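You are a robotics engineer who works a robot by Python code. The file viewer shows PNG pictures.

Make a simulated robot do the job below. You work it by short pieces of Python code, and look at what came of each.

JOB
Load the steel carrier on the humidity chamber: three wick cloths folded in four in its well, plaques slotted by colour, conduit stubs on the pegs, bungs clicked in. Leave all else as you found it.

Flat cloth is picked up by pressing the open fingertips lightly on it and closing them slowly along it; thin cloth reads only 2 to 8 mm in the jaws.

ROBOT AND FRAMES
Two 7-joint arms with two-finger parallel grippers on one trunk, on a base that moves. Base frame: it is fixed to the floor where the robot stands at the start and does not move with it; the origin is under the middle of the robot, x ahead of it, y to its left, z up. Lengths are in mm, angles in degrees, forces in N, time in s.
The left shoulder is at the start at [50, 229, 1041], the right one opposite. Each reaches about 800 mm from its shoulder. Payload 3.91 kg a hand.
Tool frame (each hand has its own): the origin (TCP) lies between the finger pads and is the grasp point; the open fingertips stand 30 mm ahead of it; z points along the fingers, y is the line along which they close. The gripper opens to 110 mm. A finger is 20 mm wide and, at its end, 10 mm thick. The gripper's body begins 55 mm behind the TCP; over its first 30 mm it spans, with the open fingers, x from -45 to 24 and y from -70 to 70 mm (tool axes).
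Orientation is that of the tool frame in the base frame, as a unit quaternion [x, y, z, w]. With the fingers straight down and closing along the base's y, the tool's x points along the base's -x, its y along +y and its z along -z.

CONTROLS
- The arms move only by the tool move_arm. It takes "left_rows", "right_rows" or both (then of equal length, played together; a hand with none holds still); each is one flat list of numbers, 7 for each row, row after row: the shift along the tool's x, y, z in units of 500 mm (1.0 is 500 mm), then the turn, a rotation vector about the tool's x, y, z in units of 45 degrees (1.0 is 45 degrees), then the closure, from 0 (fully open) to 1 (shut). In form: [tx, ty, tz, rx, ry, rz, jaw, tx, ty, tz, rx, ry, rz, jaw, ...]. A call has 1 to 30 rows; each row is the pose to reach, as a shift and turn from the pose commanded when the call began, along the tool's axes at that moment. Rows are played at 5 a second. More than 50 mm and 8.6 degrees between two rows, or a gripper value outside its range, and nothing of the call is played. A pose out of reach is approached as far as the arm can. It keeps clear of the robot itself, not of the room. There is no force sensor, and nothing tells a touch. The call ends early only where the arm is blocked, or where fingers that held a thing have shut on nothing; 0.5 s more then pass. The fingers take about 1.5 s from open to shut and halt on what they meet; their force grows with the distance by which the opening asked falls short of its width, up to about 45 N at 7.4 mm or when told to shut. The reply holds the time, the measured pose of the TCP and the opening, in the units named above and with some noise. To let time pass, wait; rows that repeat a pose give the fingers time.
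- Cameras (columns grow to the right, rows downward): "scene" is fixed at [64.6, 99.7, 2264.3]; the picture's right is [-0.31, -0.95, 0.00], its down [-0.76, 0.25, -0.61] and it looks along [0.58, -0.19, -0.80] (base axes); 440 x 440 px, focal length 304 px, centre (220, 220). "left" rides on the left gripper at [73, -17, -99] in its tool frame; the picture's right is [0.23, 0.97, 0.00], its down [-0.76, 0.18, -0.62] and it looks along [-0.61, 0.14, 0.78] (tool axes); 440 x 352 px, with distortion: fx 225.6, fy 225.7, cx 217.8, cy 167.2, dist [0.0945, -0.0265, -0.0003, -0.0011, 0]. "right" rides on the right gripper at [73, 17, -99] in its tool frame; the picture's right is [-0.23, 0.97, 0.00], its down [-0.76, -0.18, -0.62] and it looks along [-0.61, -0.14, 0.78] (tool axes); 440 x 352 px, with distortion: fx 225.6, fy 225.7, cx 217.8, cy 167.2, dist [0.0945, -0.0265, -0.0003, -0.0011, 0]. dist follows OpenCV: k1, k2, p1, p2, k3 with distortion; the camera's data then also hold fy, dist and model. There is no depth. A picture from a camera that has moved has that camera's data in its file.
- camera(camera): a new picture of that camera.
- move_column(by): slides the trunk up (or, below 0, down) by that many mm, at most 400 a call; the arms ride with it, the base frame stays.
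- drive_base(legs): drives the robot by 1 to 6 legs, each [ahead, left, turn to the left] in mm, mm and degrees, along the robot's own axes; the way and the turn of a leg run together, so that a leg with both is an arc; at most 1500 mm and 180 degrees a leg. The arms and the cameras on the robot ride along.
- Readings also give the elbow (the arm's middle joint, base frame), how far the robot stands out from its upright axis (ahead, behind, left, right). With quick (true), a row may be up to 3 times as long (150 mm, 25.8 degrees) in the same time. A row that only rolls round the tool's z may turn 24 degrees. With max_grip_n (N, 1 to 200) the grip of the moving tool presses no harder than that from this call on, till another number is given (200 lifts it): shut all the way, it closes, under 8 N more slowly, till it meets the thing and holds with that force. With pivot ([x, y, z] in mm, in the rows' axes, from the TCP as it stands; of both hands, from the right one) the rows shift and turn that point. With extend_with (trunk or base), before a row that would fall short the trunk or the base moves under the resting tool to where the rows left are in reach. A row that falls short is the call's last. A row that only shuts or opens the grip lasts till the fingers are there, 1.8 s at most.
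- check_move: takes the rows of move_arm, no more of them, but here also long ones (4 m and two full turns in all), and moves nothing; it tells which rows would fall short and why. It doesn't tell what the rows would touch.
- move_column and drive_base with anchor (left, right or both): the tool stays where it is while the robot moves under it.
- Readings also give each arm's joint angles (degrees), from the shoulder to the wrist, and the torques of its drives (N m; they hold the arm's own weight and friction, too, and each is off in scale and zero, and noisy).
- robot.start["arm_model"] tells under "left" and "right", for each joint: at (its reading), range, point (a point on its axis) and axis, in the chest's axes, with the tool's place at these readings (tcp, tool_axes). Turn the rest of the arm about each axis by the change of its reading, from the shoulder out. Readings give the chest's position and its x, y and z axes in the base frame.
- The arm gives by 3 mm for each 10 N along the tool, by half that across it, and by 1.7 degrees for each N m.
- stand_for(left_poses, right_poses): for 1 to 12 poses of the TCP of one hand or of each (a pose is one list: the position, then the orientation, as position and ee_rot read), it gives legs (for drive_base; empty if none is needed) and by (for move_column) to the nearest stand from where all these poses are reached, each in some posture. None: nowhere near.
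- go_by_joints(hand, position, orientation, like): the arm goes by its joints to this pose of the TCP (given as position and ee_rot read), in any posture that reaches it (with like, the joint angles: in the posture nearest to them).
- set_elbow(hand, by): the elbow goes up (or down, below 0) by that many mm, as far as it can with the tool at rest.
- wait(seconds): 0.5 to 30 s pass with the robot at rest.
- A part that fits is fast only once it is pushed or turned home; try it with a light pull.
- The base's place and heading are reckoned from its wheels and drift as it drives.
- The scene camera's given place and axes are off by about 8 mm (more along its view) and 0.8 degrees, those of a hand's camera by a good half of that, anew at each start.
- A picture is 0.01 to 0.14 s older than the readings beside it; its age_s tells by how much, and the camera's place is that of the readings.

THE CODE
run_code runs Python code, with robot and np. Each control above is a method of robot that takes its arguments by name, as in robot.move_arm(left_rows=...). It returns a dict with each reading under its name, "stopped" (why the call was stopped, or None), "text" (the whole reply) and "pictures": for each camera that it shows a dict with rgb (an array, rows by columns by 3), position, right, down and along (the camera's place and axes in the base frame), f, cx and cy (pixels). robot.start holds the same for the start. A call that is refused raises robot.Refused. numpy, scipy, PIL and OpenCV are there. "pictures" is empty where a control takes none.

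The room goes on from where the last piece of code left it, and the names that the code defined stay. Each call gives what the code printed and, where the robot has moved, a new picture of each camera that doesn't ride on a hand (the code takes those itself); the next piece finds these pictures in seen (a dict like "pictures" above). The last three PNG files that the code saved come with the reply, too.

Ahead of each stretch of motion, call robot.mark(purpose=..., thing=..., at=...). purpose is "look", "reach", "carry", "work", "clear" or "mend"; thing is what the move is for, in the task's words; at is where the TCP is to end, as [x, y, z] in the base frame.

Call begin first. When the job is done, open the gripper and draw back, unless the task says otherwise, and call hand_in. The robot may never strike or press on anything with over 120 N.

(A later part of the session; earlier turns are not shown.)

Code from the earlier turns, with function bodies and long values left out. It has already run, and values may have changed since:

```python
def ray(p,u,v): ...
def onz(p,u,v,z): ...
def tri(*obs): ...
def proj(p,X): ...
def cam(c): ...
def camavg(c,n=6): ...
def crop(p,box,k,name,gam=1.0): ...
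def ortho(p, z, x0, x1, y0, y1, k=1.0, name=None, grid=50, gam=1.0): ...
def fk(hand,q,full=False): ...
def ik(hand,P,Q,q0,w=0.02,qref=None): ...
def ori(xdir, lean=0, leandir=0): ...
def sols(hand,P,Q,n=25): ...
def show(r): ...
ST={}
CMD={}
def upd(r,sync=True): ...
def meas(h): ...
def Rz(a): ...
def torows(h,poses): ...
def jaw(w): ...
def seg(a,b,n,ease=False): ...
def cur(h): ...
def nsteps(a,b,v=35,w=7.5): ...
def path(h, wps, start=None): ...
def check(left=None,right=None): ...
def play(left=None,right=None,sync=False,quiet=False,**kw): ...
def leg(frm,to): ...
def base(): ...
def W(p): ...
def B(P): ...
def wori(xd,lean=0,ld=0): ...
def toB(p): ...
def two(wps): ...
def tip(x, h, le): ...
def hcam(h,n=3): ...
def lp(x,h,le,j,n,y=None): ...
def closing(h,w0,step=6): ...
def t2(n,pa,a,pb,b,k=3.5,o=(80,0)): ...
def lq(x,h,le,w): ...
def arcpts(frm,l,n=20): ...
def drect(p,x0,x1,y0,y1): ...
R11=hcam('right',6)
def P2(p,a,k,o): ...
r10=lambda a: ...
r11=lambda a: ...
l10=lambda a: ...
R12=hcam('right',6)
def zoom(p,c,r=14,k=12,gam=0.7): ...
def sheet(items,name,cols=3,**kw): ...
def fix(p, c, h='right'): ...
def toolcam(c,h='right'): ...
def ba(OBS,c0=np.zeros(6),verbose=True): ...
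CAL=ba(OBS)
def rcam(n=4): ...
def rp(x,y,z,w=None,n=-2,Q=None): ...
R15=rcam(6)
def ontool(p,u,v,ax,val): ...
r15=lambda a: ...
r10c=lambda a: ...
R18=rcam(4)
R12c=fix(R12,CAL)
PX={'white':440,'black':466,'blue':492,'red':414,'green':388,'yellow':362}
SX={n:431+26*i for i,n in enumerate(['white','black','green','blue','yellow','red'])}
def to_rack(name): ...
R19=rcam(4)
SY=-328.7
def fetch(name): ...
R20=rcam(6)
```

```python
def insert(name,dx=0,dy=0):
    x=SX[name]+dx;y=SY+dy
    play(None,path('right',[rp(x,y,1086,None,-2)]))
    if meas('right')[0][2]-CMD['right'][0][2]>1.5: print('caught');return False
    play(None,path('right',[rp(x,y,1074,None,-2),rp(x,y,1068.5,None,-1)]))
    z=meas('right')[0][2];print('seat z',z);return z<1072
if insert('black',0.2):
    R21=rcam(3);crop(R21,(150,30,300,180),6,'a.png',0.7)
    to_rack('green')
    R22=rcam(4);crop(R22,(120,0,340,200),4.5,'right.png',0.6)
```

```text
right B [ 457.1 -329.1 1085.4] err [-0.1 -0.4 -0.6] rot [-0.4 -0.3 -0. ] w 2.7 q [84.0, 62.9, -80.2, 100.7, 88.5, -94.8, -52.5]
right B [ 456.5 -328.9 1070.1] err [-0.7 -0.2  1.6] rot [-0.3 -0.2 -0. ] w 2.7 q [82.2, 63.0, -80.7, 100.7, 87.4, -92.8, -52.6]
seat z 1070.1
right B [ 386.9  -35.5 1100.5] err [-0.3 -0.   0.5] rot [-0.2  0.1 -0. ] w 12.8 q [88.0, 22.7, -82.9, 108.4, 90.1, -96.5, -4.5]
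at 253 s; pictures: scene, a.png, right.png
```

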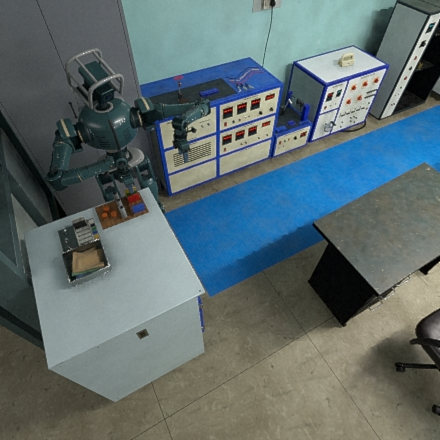

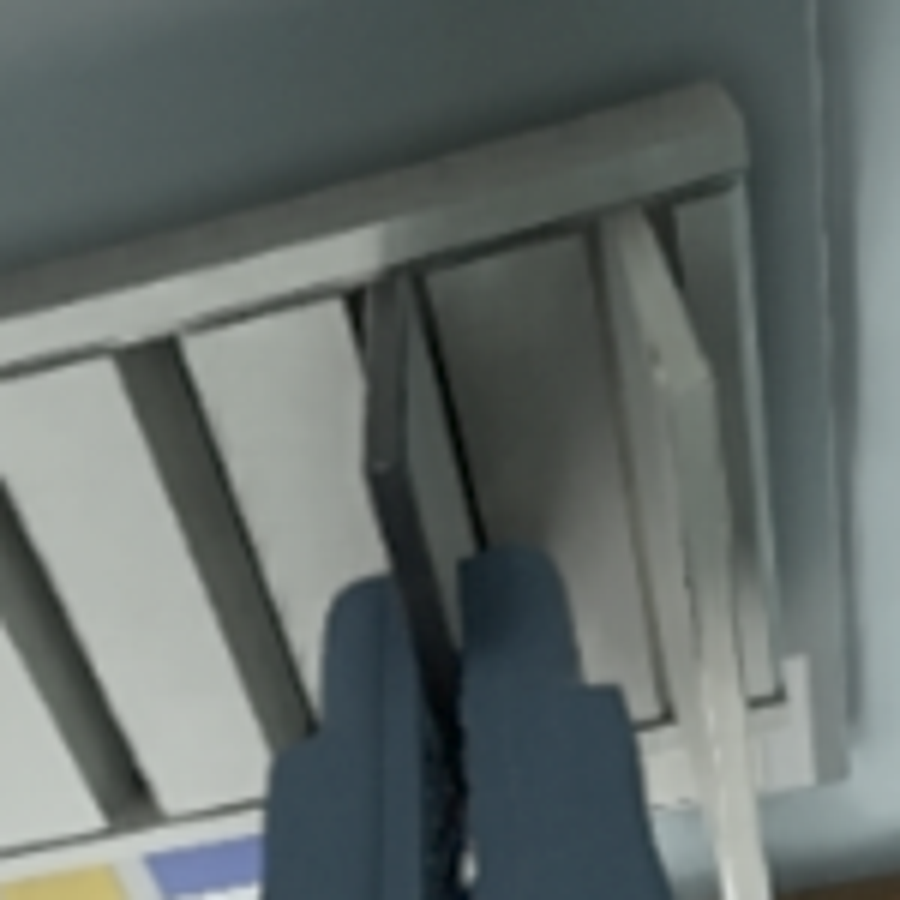

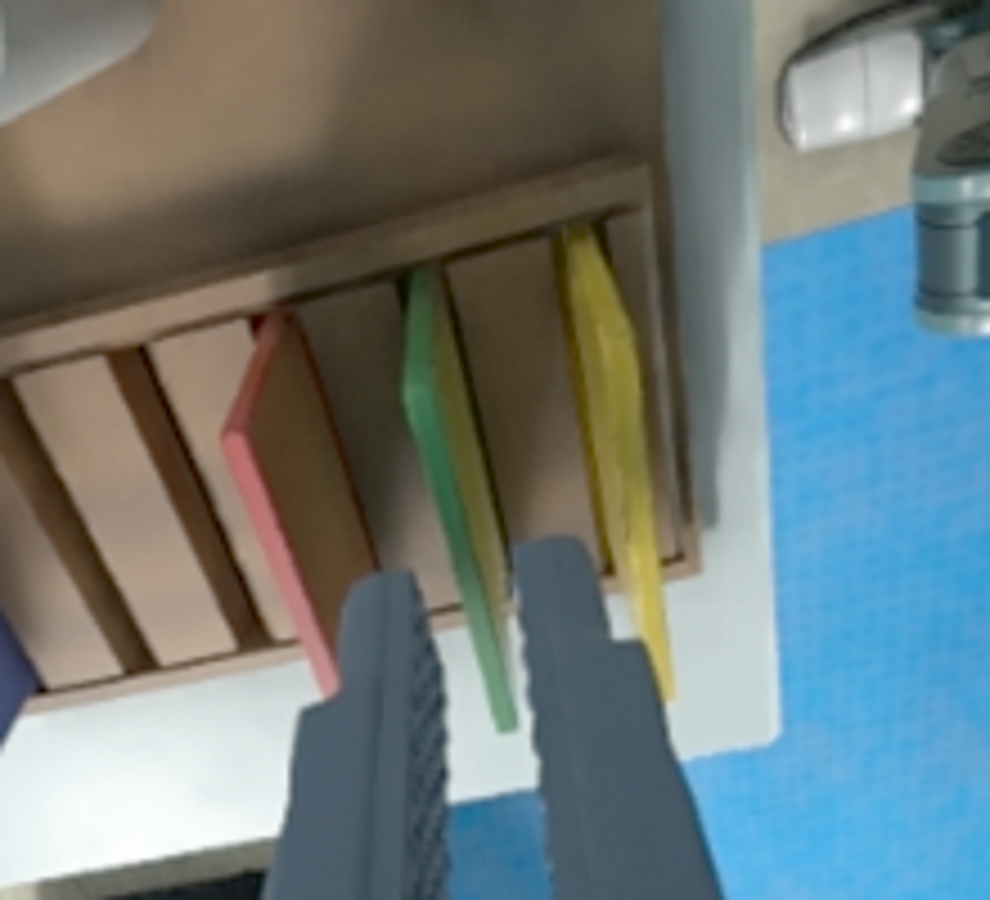

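```python
print('green',B(onz(R22,120+416/4.5,392/4.5,1063)),B(onz(R22,120+507/4.5,730/4.5,1063)),'red',B(onz(R22,120+233/4.5,435/4.5,1063)),'yellow',B(onz(R22,120+628/4.5,340/4.5,1063)))
PX['green']=387.8
fetch('green')
R23=rcam(6)
crop(R23,(170,30,280,140),9,'right.png',0.7)
```

```text
green [ 388.8  -65.6 1063. ] [ 388.6   -6.8 1063. ] red [ 414.7  -65.9 1063. ] yellow [ 360.7  -65.2 1063. ]
right B [ 387.6  -35.8 1072.7] err [-0.2 -0.3  0.7] rot [-0.2  0.1 -0. ] w 2.7 q [85.2, 23.1, -85.0, 108.5, 86.6, -94.2, -4.9]
right B [ 483.3 -329.3 1096.3] err [ 0.3 -0.6 -0.7] rot [-0.4 -0.1 -0. ] w 2.7 q [87.8, 59.0, -83.0, 93.9, 89.6, -95.1, -55.2]
[540.0, 300.0, 570.0, 550.0]
at 259 s; pictures: scene, right.png
```

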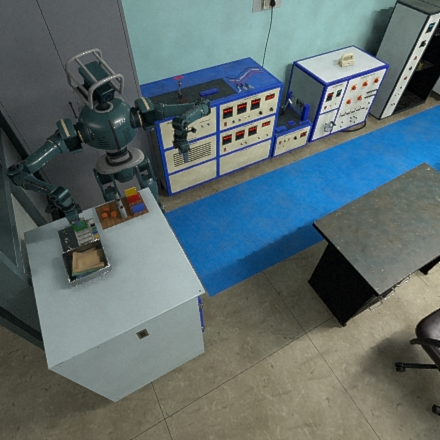

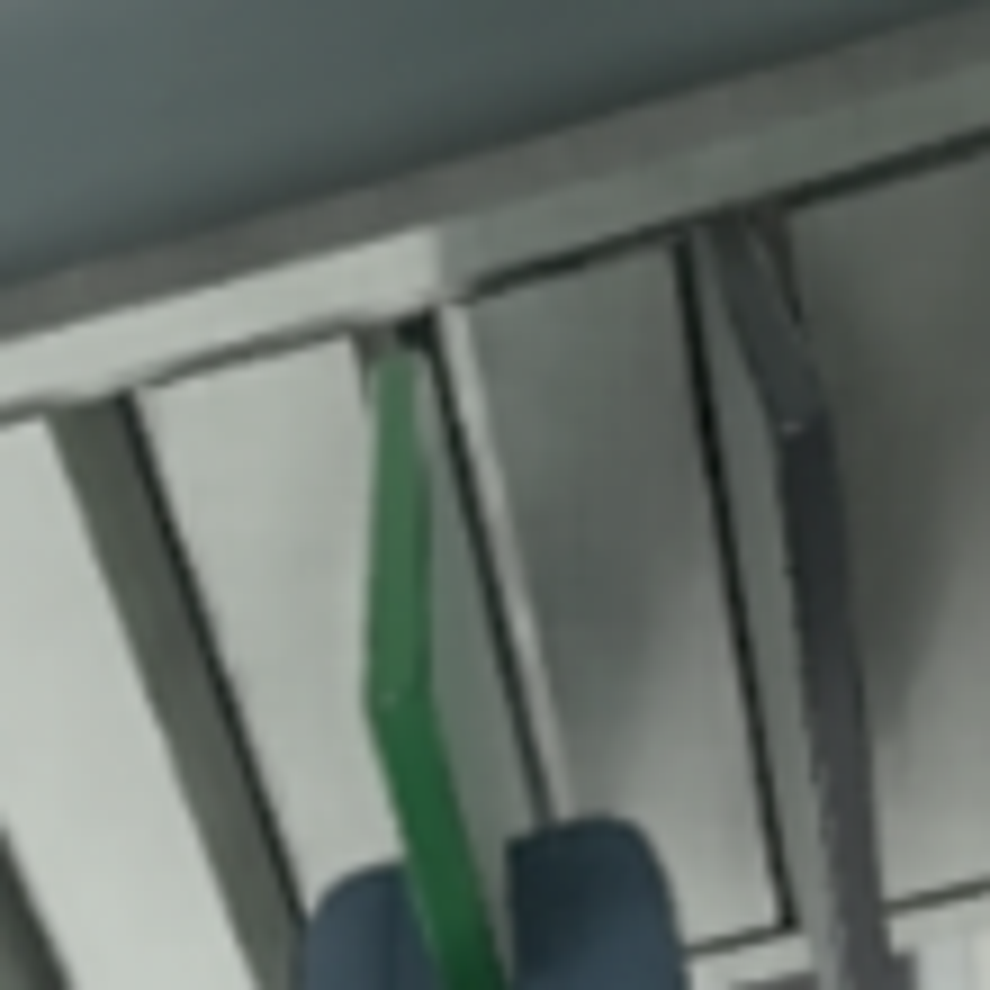

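```python
if insert('green',-0.5):
    R21=rcam(3);crop(R21,(150,30,300,180),6,'a.png',0.7)
    to_rack('blue')
    R22=rcam(4);crop(R22,(120,0,340,200),4.5,'right.png',0.6)
```

```text
right B [ 482.4 -328.9 1085.8] err [-0.1 -0.2 -0.2] rot [-0.4 -0.1 -0. ] w 2.7 q [86.6, 59.1, -83.3, 94.2, 88.9, -93.8, -55.0]
right B [ 482.1 -328.9 1069.9] err [-0.4 -0.2  1.4] rot [-0.4 -0.1 -0. ] w 2.7 q [84.8, 59.2, -83.7, 94.3, 87.8, -91.8, -55.1]
seat z 1069.9
right B [ 492.4  -35.8 1100. ] err [-0.2 -0.3  0. ] rot [ 0.1 -0.2 -0. ] w 12.8 q [90.5, 16.8, -85.1, 82.6, 90.0, -95.1, -24.1]
at 265 s; pictures: scene, a.png, right.png
```

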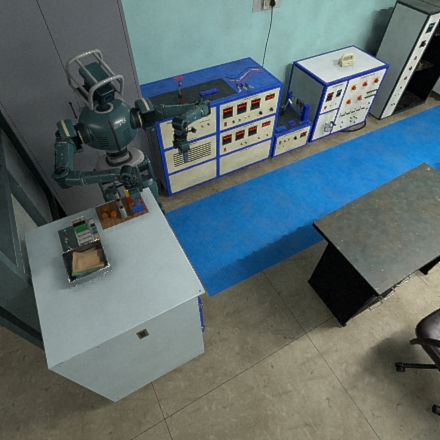

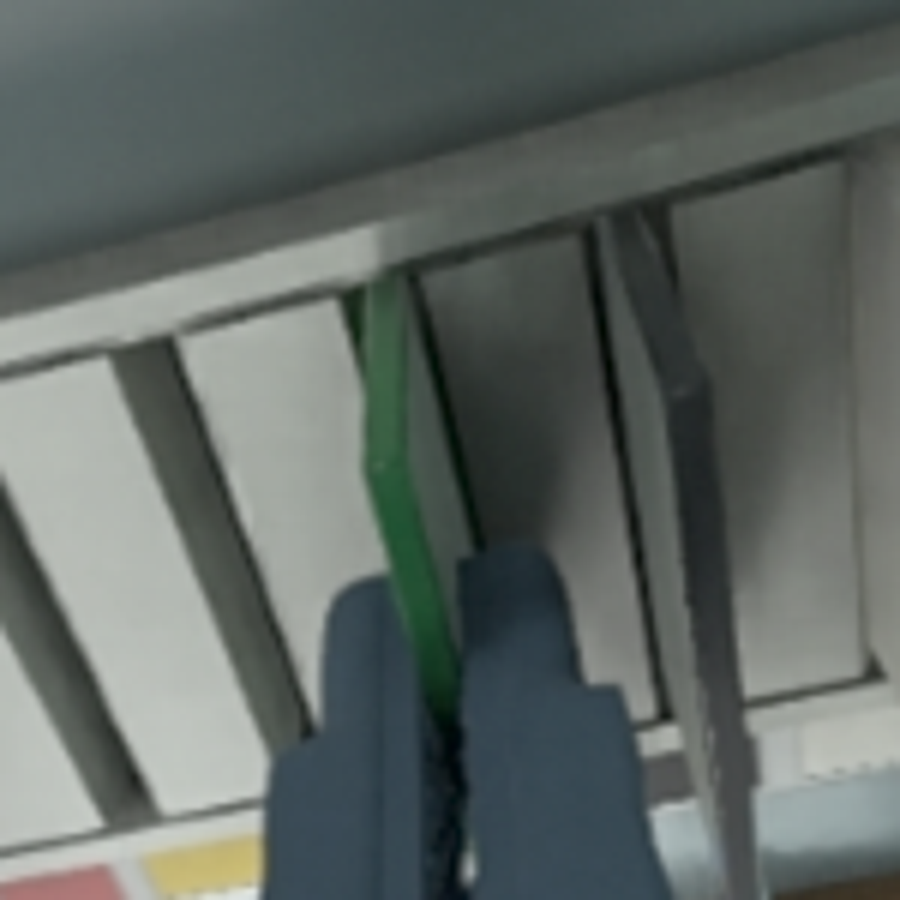

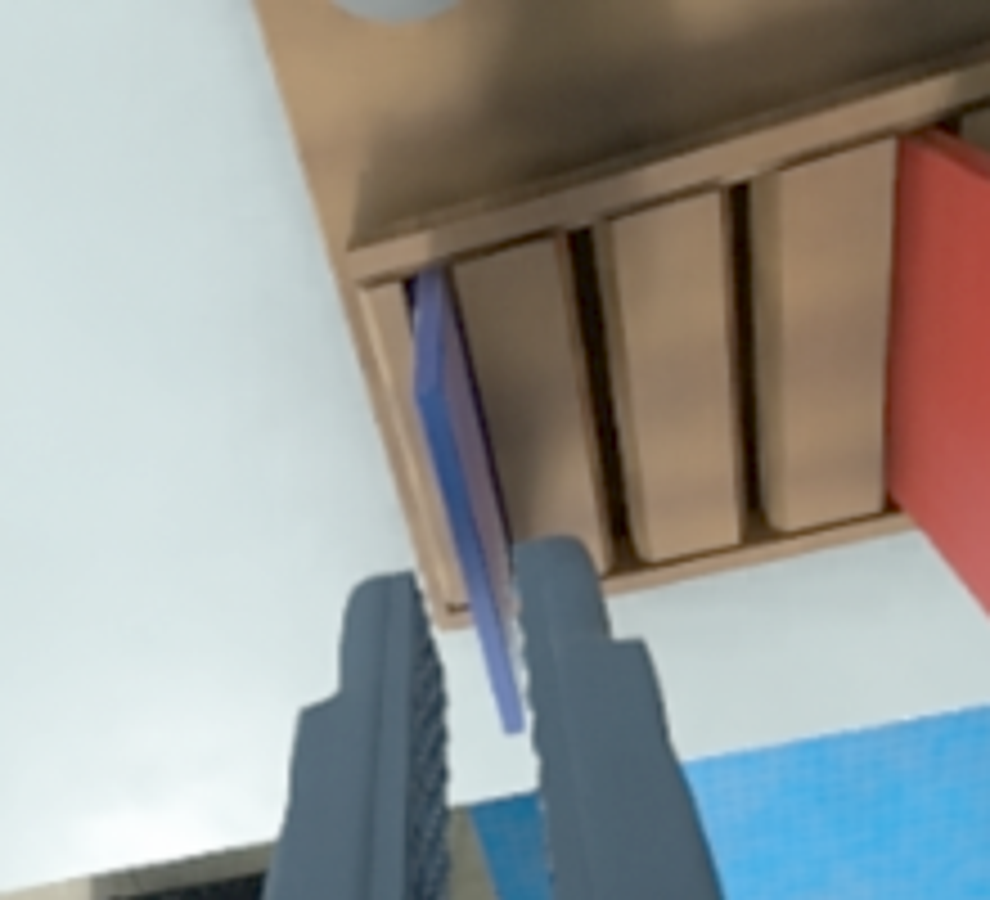

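```python
PX['blue']=492.3;SX['blue']=508.3;SX['yellow']=534.2;SX['red']=560.1;PX['red']=414;PX['yellow']=361.5
fetch('blue')
R23=rcam(6)
crop(R23,(170,30,280,140),9,'right.png',0.7)
```

```text
right B [ 492.2  -35.6 1072.1] err [-0.1 -0.1  0.1] rot [ 0.  -0.3 -0. ] w 2.7 q [87.8, 17.0, -86.4, 82.9, 87.8, -92.8, -24.2]
right B [ 508.4 -329.3 1096.3] err [ 0.1 -0.6 -0.7] rot [-0.1 -0.2 -0. ] w 2.7 q [87.5, 54.7, -81.3, 87.0, 88.4, -96.5, -58.0]
[570.0, 300.0, 570.0, 540.0]
at 271 s; pictures: scene, right.png
```

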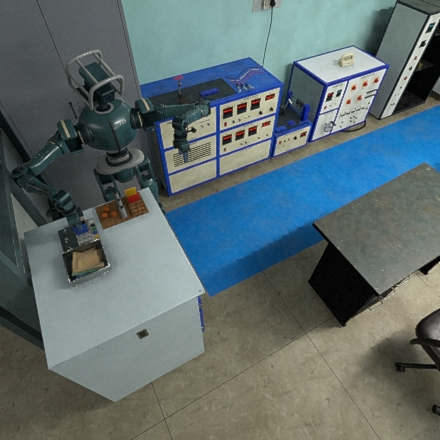

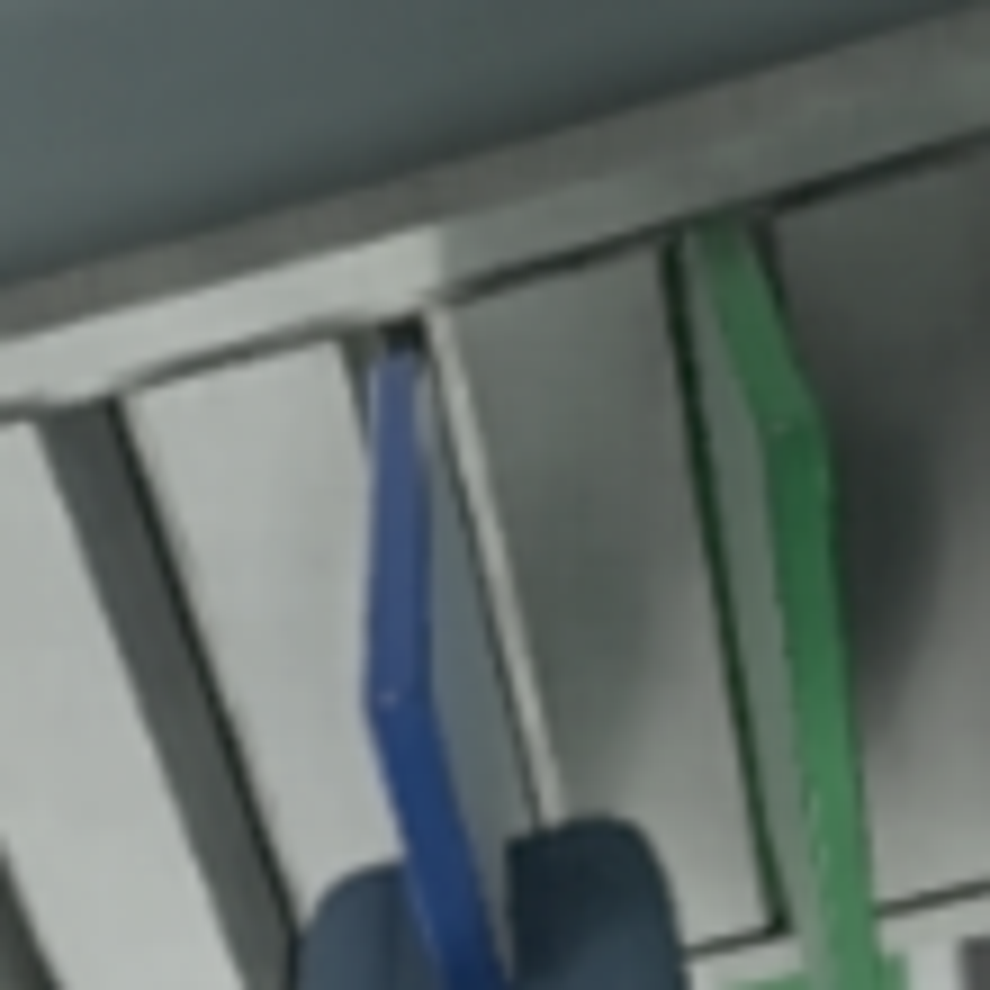

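```python
if insert('blue',0.2):
    R21=rcam(3);crop(R21,(150,30,300,180),6,'a.png',0.7)
    to_rack('yellow')
    R22=rcam(4);crop(R22,(120,0,340,200),4.5,'right.png',0.6)
```

```text
right B [ 508.4 -329.3 1085.3] err [-0.1 -0.6 -0.7] rot [-0.1 -0.2 -0. ] w 2.7 q [87.6, 54.9, -83.7, 87.1, 88.6, -94.3, -57.9]
right B [ 508.3 -329.  1070.1] err [-0.2 -0.3  1.6] rot [-0.2 -0.  -0. ] w 2.7 q [85.9, 54.9, -84.0, 87.2, 87.7, -92.4, -58.0]
seat z 1070.1
right B [ 361.1  -35.  1100.1] err [-0.4  0.5  0.1] rot [ 0.1  0.1 -0. ] w 12.8 q [90.7, 23.3, -84.7, 113.4, 92.7, -95.0, 0.4]
at 276 s; pictures: scene, a.png, right.png
```

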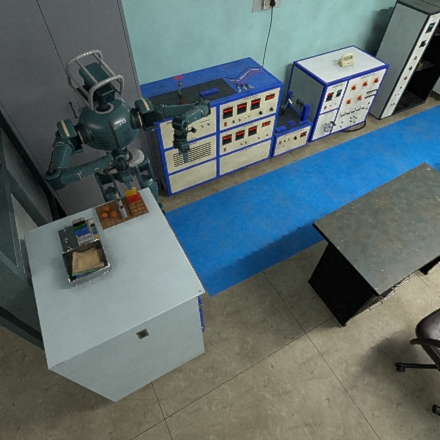

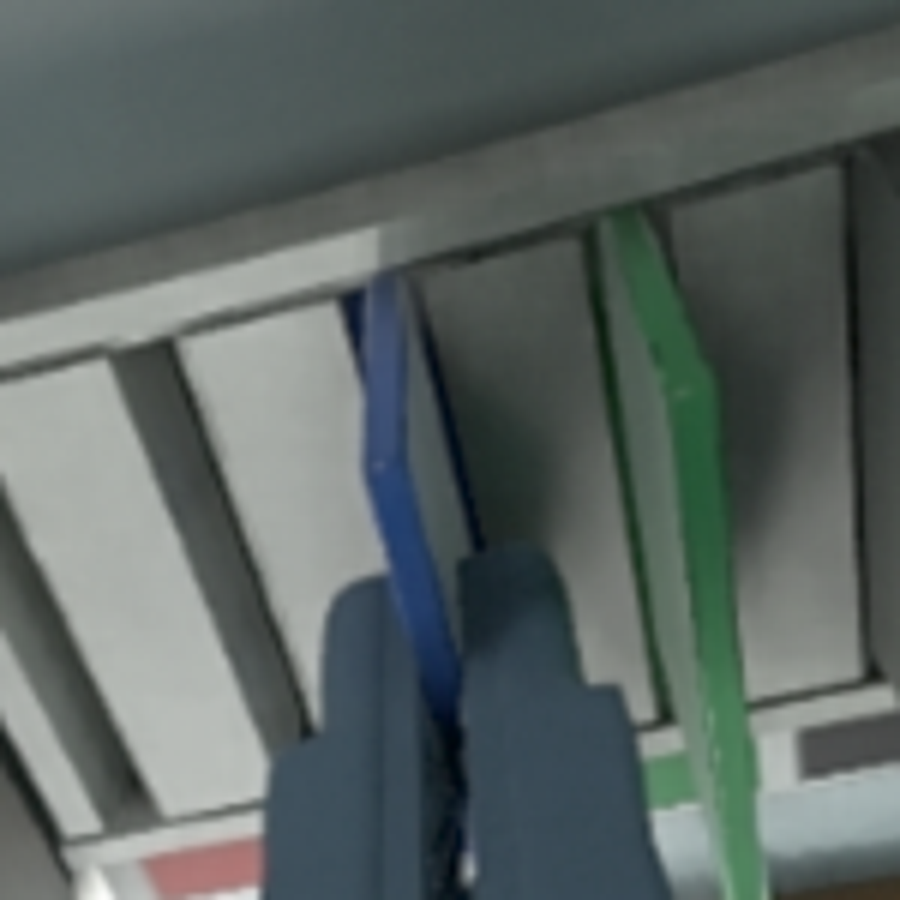

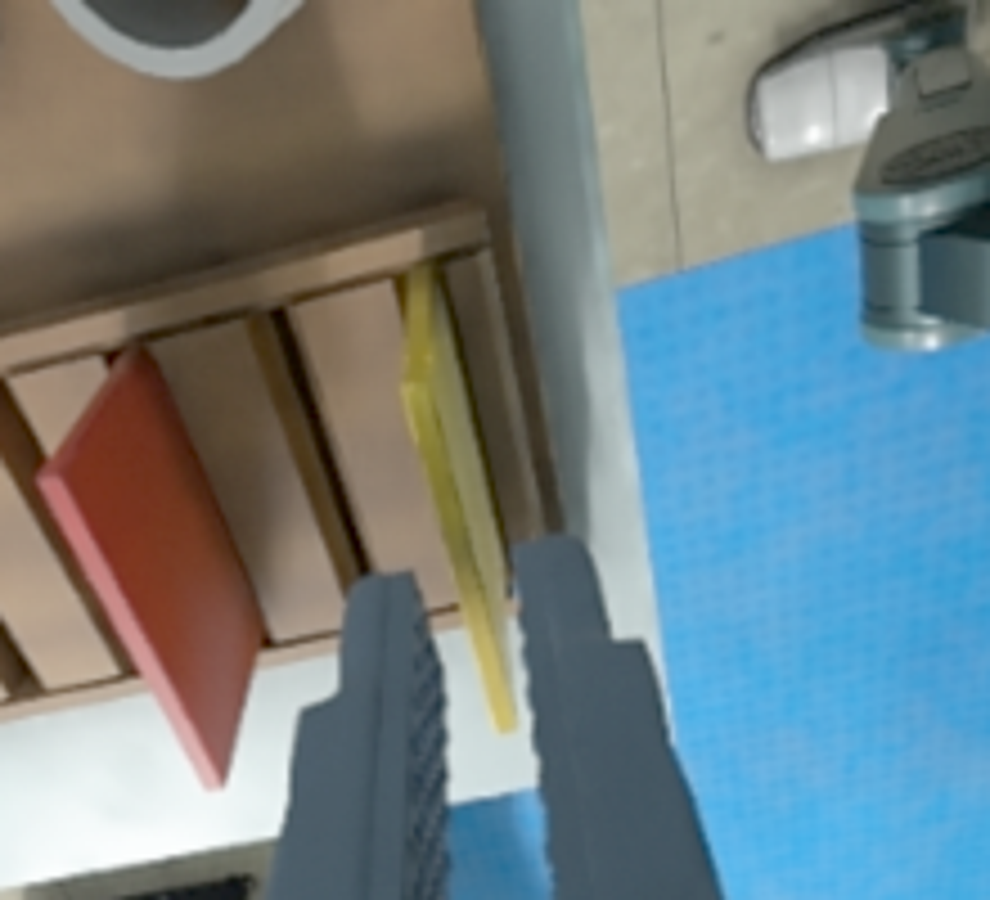

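```python
PX['yellow']=362.3
fetch('yellow')
R23=rcam(6)
crop(R23,(170,30,280,140),9,'right.png',0.7)
```

```text
right B [ 362.1  -35.6 1072.1] err [-0.2 -0.1  0.1] rot [ 0.1  0.1 -0. ] w 2.7 q [87.8, 23.5, -87.0, 113.6, 89.0, -92.8, 0.0]
right B [ 534.  -329.3 1096.5] err [-0.2 -0.6 -0.5] rot [-0.1 -0.2 -0. ] w 2.7 q [87.2, 50.2, -80.5, 79.1, 87.1, -96.9, -61.4]
[590.0, 300.0, 570.0, 520.0]
at 282 s; pictures: scene, right.png
```

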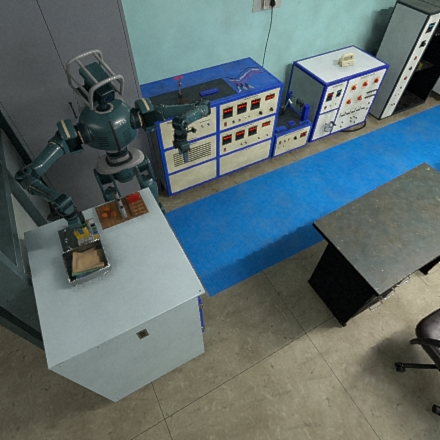

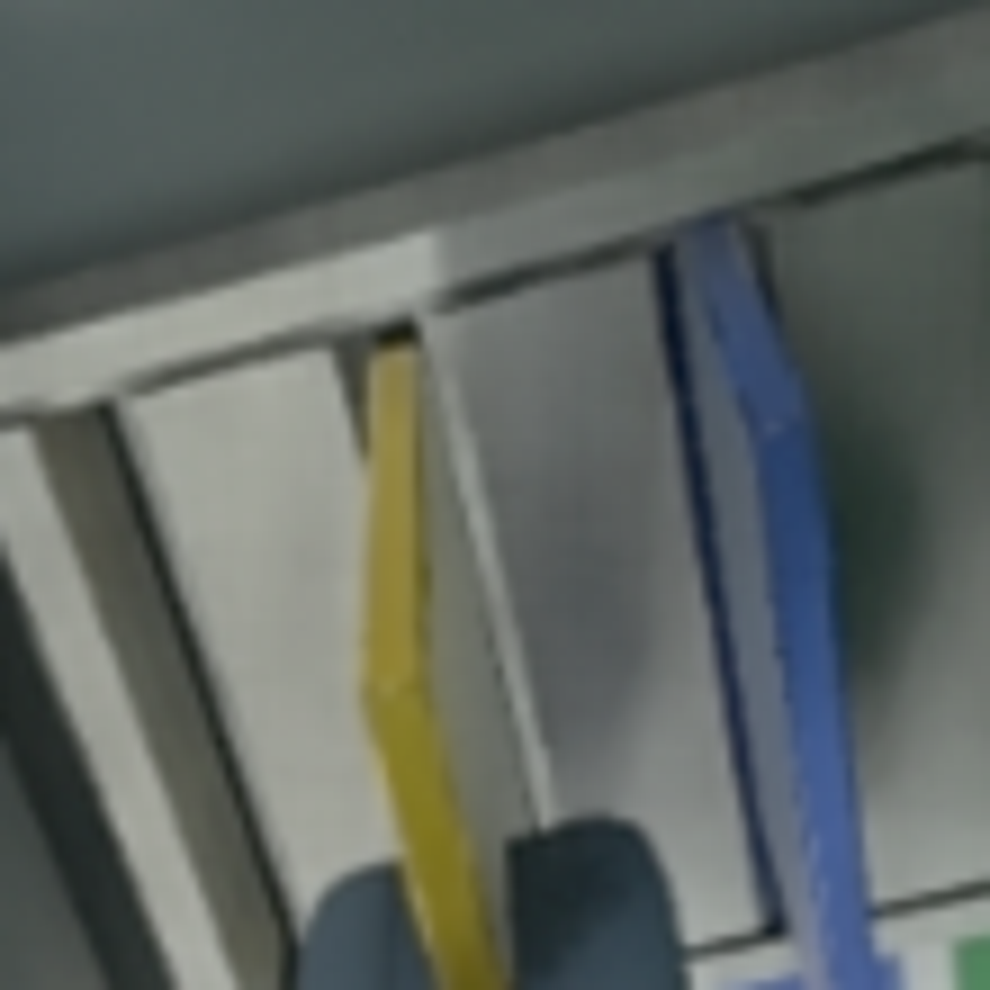

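```python
if insert('yellow',0.6,0.6):
    R21=rcam(3);crop(R21,(150,30,300,180),6,'a.png',0.7)
    to_rack('red')
    R22=rcam(4);crop(R22,(120,0,340,200),4.5,'right.png',0.6)
```

```text
right B [ 534.1 -328.4 1085.2] err [-0.7 -0.3 -0.8] rot [-0.1 -0.2 -0. ] w 2.7 q [87.3, 50.3, -82.7, 79.2, 87.6, -94.8, -61.3]
right B [ 534.4 -328.3 1069.9] err [-0.4 -0.2  1.4] rot [-0.1 -0.2 -0. ] w 2.7 q [85.5, 50.3, -82.9, 79.3, 86.8, -93.0, -61.3]
seat z 1069.9
right B [ 413.6  -35.4 1099.7] err [-0.4  0.1 -0.3] rot [ 0.1  0.3 -0. ] w 12.8 q [89.9, 21.8, -83.5, 102.4, 91.2, -96.4, -9.3]
at 288 s; pictures: scene, a.png, right.png
```

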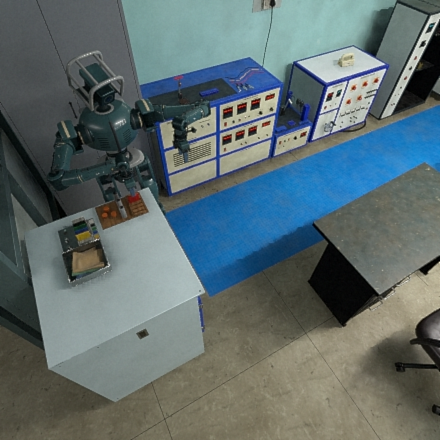

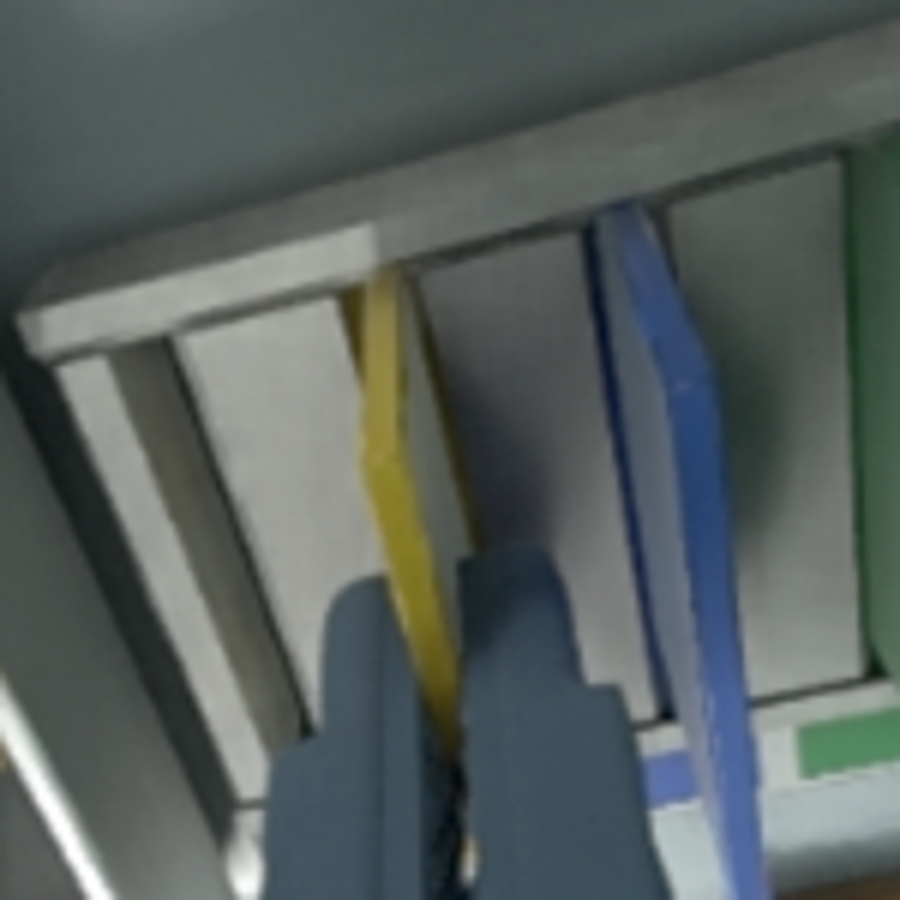

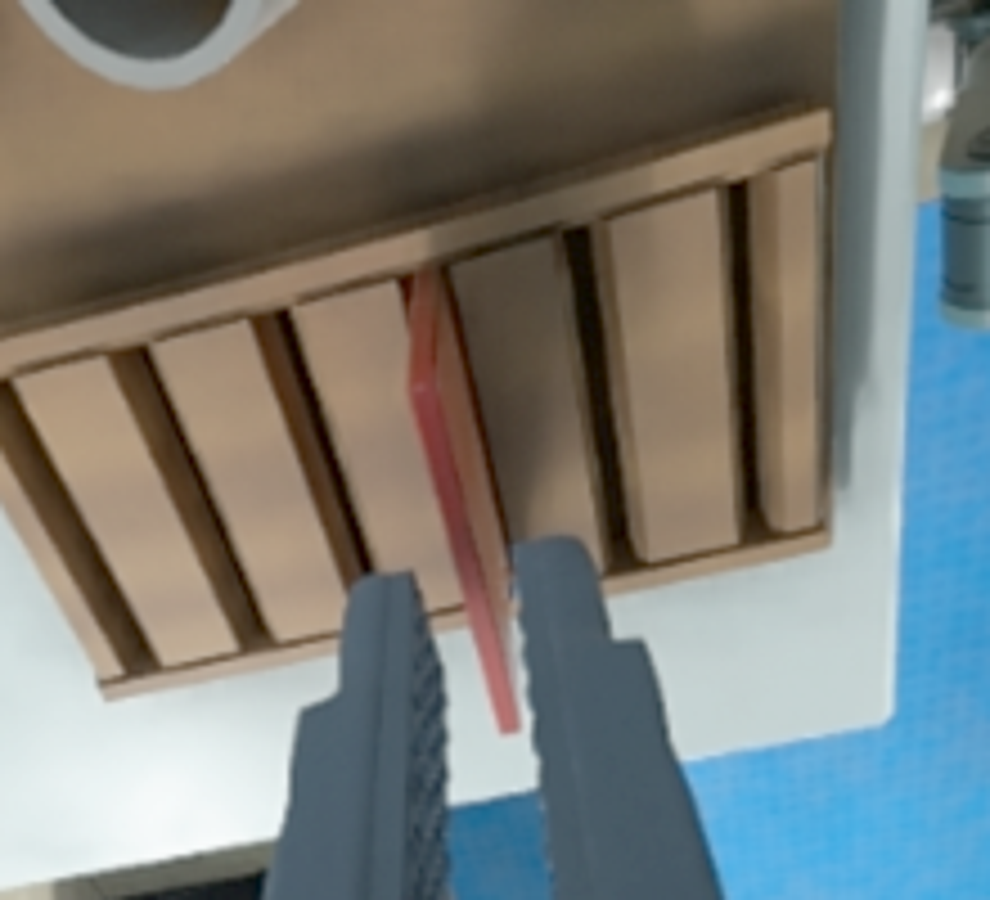

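```python
PX['red']=414.3;SX['red']=560.7;SY=-328.3
fetch('red')
R23=rcam(6)
crop(R23,(130,30,280,160),7,'right.png',0.7)
```

```text
right B [ 414.1  -35.6 1072.3] err [-0.2 -0.1  0.3] rot [-0.1 -0.1 -0. ] w 2.7 q [87.1, 22.1, -85.2, 102.5, 88.3, -94.1, -9.7]
right B [ 560.7 -328.8 1096.8] err [-0.  -0.5 -0.2] rot [-0.3 -0.2 -0. ] w 2.7 q [91.5, 45.5, -86.1, 70.3, 89.6, -95.0, -65.3]
[620.0, 300.0, 570.0, 500.0]
at 293 s; pictures: scene, right.png
```

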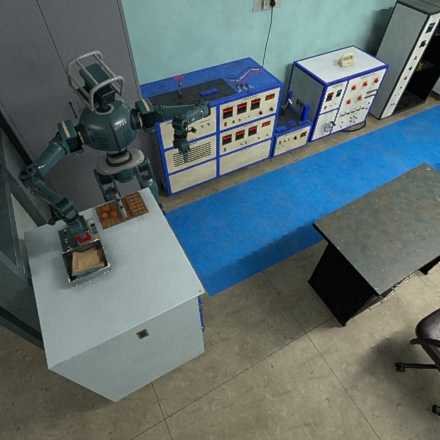

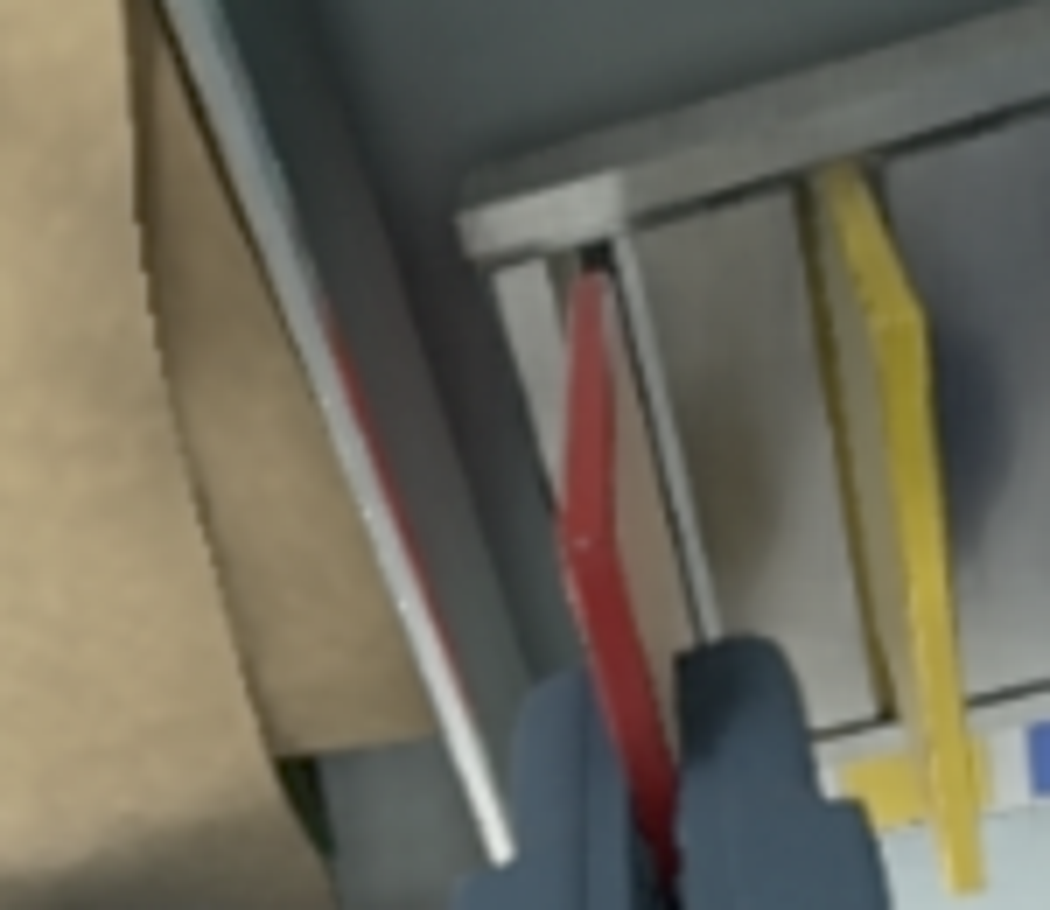

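```python
if insert('red',0,0):
    x0,y0,z0=B(CMD['right'][0])
    robot.mark(purpose='clear',thing='red plaque',at=list(W([x0,y0,1110])))
    play(None,path('right',[rp(x0,y0,1070,13,-1),rp(x0,y0,1070,13,-1),rp(x0,y0,1102,None,-2),rp(545,-325,1140,20,-2)]))
    R24=rcam(6);crop(R24,(0,0,440,240),2.6,'right.png',0.7)
    crop(camavg('scene',4),(50,180,160,290),9,'a.png',0.8)
for n,p in (('R12',R12c),('R19',R19),('R22',R22)):
    pass
ortho(toB(fix(R11,CAL)),1078,340,520,-170,-80,5,'b.png',10,0.7);
```

```text
right B [ 560.4 -328.9 1085.7] err [-0.3 -0.6 -0.3] rot [-0.2 -0.3 -0. ] w 2.7 q [90.3, 45.6, -86.2, 70.5, 89.2, -93.9, -65.2]
right B [ 560.6 -329.1 1069.9] err [-0.1 -0.8  1.4] rot [-0.4 -0.1 -0. ] w 2.7 q [88.5, 45.8, -86.2, 70.6, 88.5, -92.1, -65.3]
seat z 1069.9
right B [ 544.8 -325.2 1139.9] err [-0.2 -0.2 -0.1] rot [-0.1 -0.1 -0. ] w 20.2 q [95.4, 47.3, -84.5, 74.4, 91.2, -100.1, -62.6]
at 297 s; pictures: scene, right.png, a.png, b.png
```

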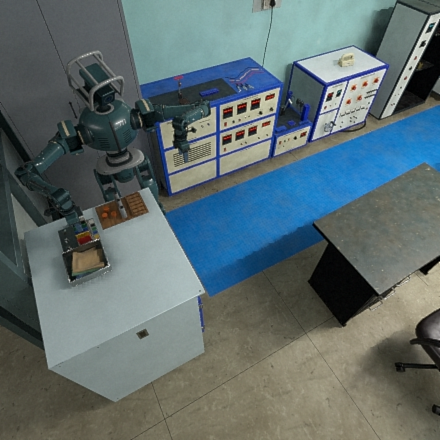

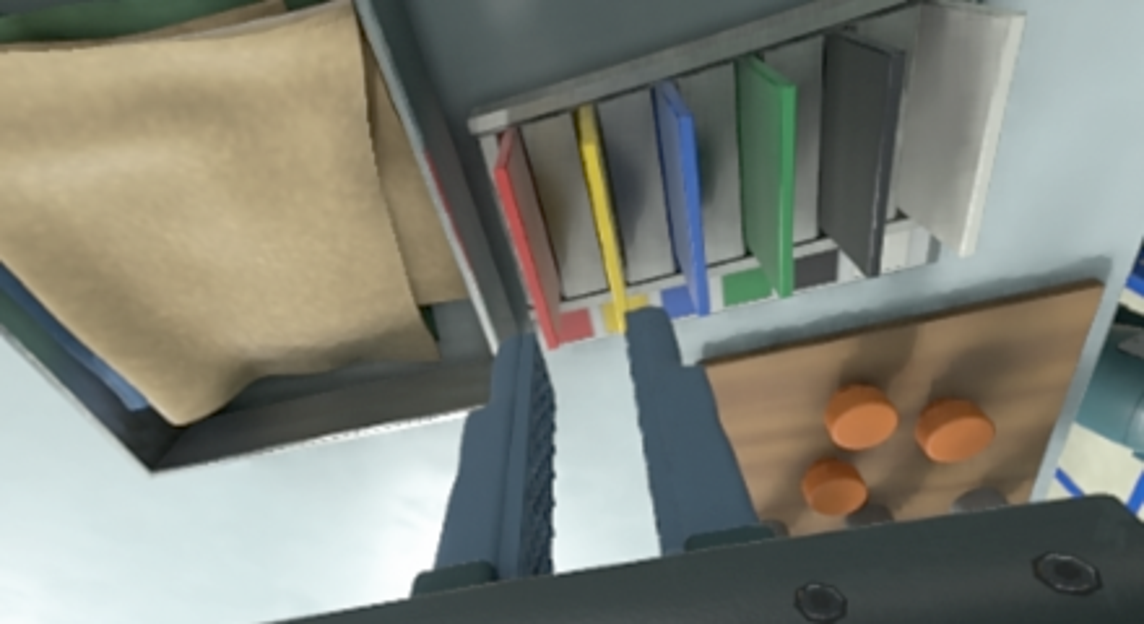

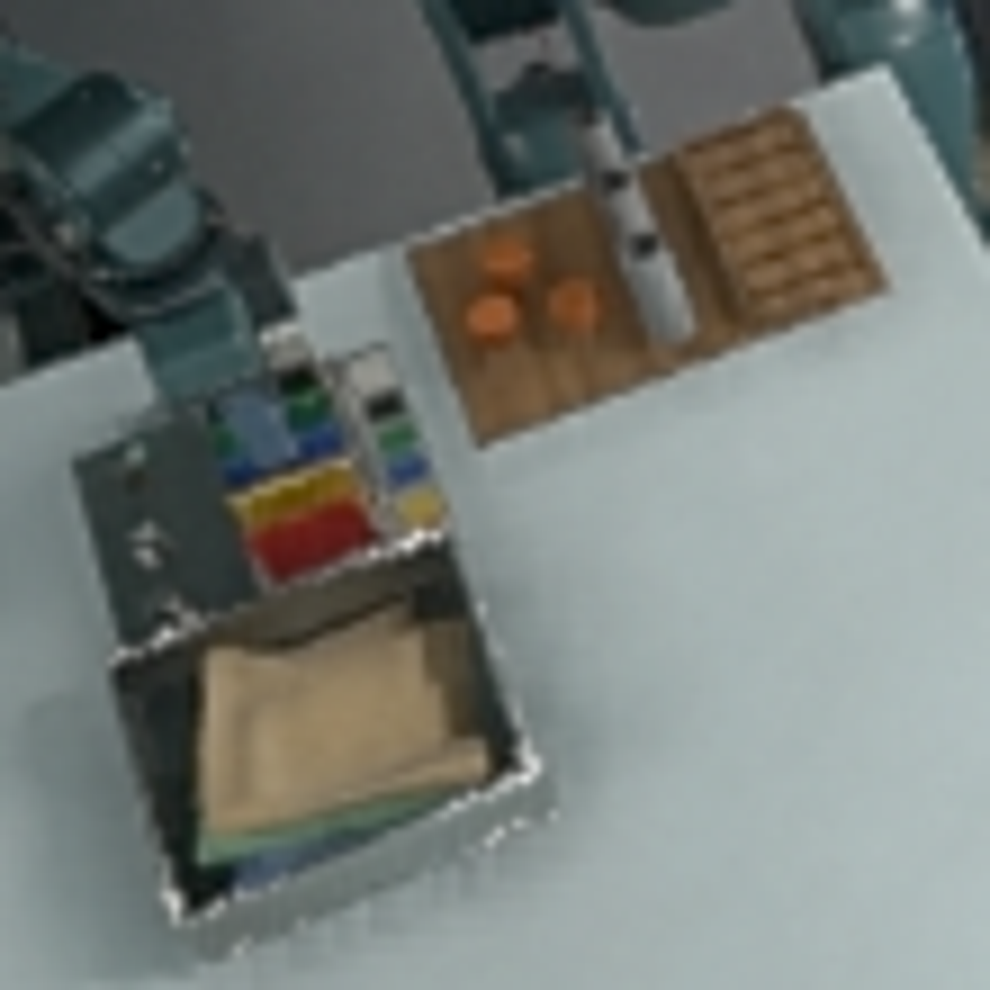

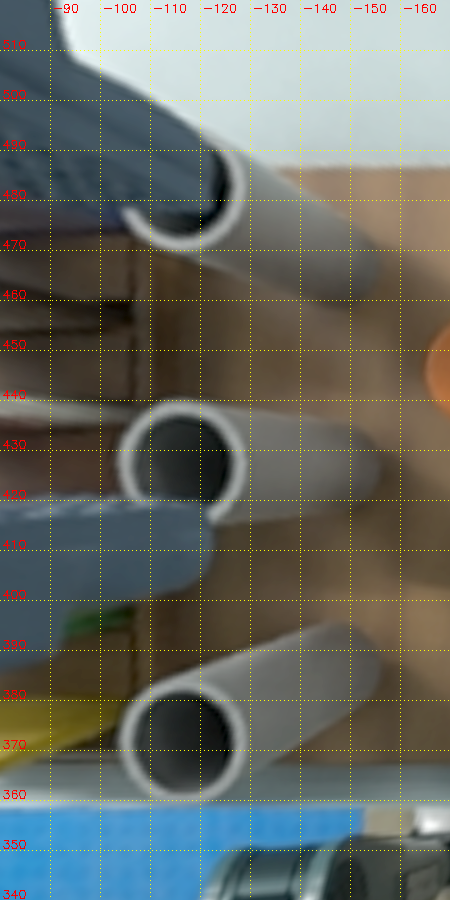

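```python
print('peg edge',B(onz(R15,107,12.5,1020)),B(onz(R15,107,12.5,1010)))
robot.mark(purpose='reach',thing='conduit stub',at=list(W([482.5,-116.3,1083])))
r=play(None,path('right',[rp(510,-200,1148,38,-3),rp(484,-125,1135,None,-2),rp(482.5,-116.3,1120,None,-2)]))
R25=rcam(6)
crop(R25,(100,0,360,200),4,'right.png',0.7)
ortho(toB(R25),1078,400,530,-150,-80,7,'b.png',10,0.7);
```

```text
peg edge [ 501.2 -404.5 1020. ] [ 505.3 -404.5 1010. ]
right B [ 481.9 -116.  1120.2] err [-0.6  0.3  0.2] rot [ 0.1  0.1 -0. ] w 38.2 q [93.8, 30.7, -85.1, 92.8, 93.4, -96.7, -27.7]
at 299 s; pictures: scene, right.png, b.png
```

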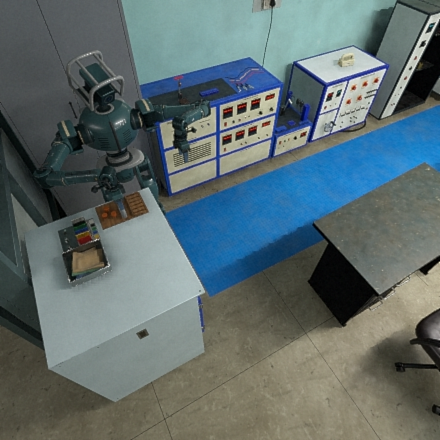

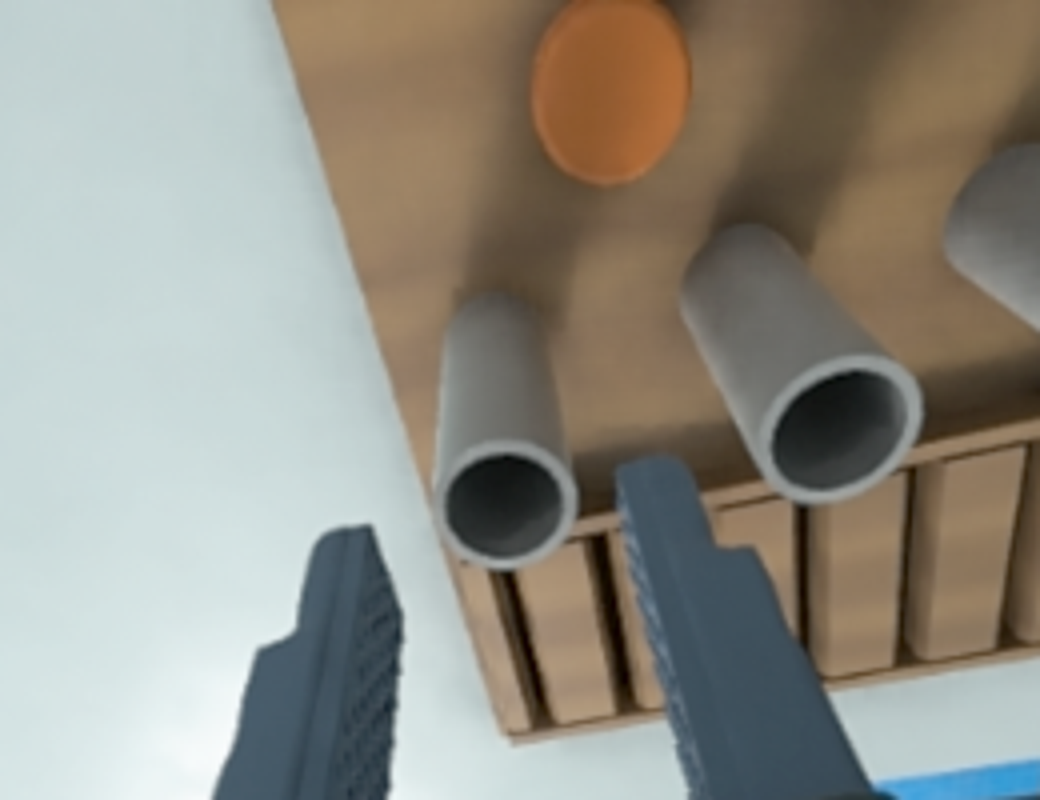

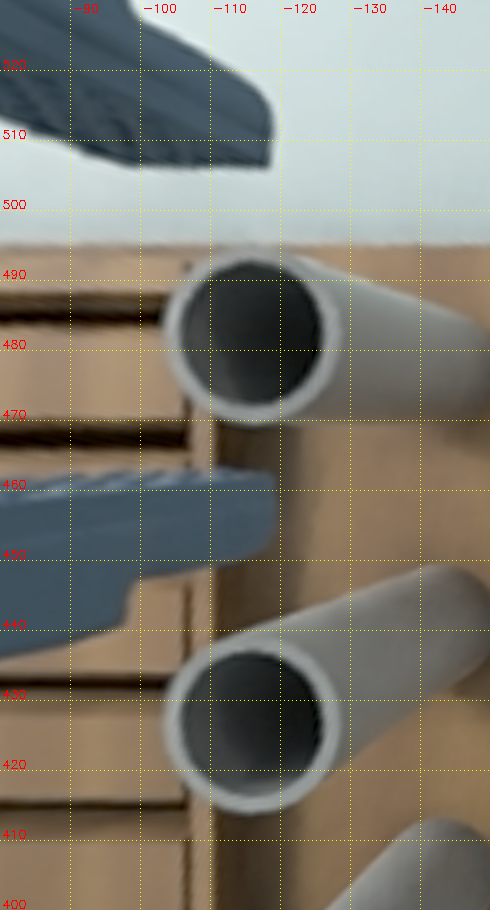

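```python
r=play(None,path('right',[rp(482.4,-116,1083,None,-3)]),quiet=True)
r=play(None,path('right',[(None,None,1,-1)]))
R26=rcam(4)
robot.mark(purpose='carry',thing='conduit stub',at=list(W([551,-405,1082])))
pr=path('right',[rp(482.4,-116,1110,None,-2),rp(486,-135,1155,None,-2),rp(500,-190,1174,None,-2),rp(530,-310,1174,None,-3),rp(548,-390,1162,None,-3),rp(551,-405,1130,None,-2)])
print(check(None,pr))
r=play(None,pr);print(ST['stands out'],B(ST['right_elbow']))
R27=rcam(6)
crop(R26,(130,0,330,180),4,'a.png',0.7);crop(R27,(120,0,380,180),4,'right.png',0.7)
```

```text
right B [ 482.1 -116.3 1082.7] err [-0.3 -0.3 -0.3] rot [-0.1  0.1 -0. ] w 24.0 q [89.9, 31.1, -86.6, 93.6, 90.0, -93.3, -27.6]
every row is in reach
right B [ 550.3 -405.7 1129.8] err [-0.7 -0.7 -0.2] rot [-0.2 -0.   0.1] w 24.0 q [94.1, 51.3, -84.0, 65.5, 88.7, -99.4, -75.9]
[610.0, 300.0, 570.0, 520.0] [ 258.9 -458.9 1271. ]
at 304 s; pictures: scene, a.png, right.png
```

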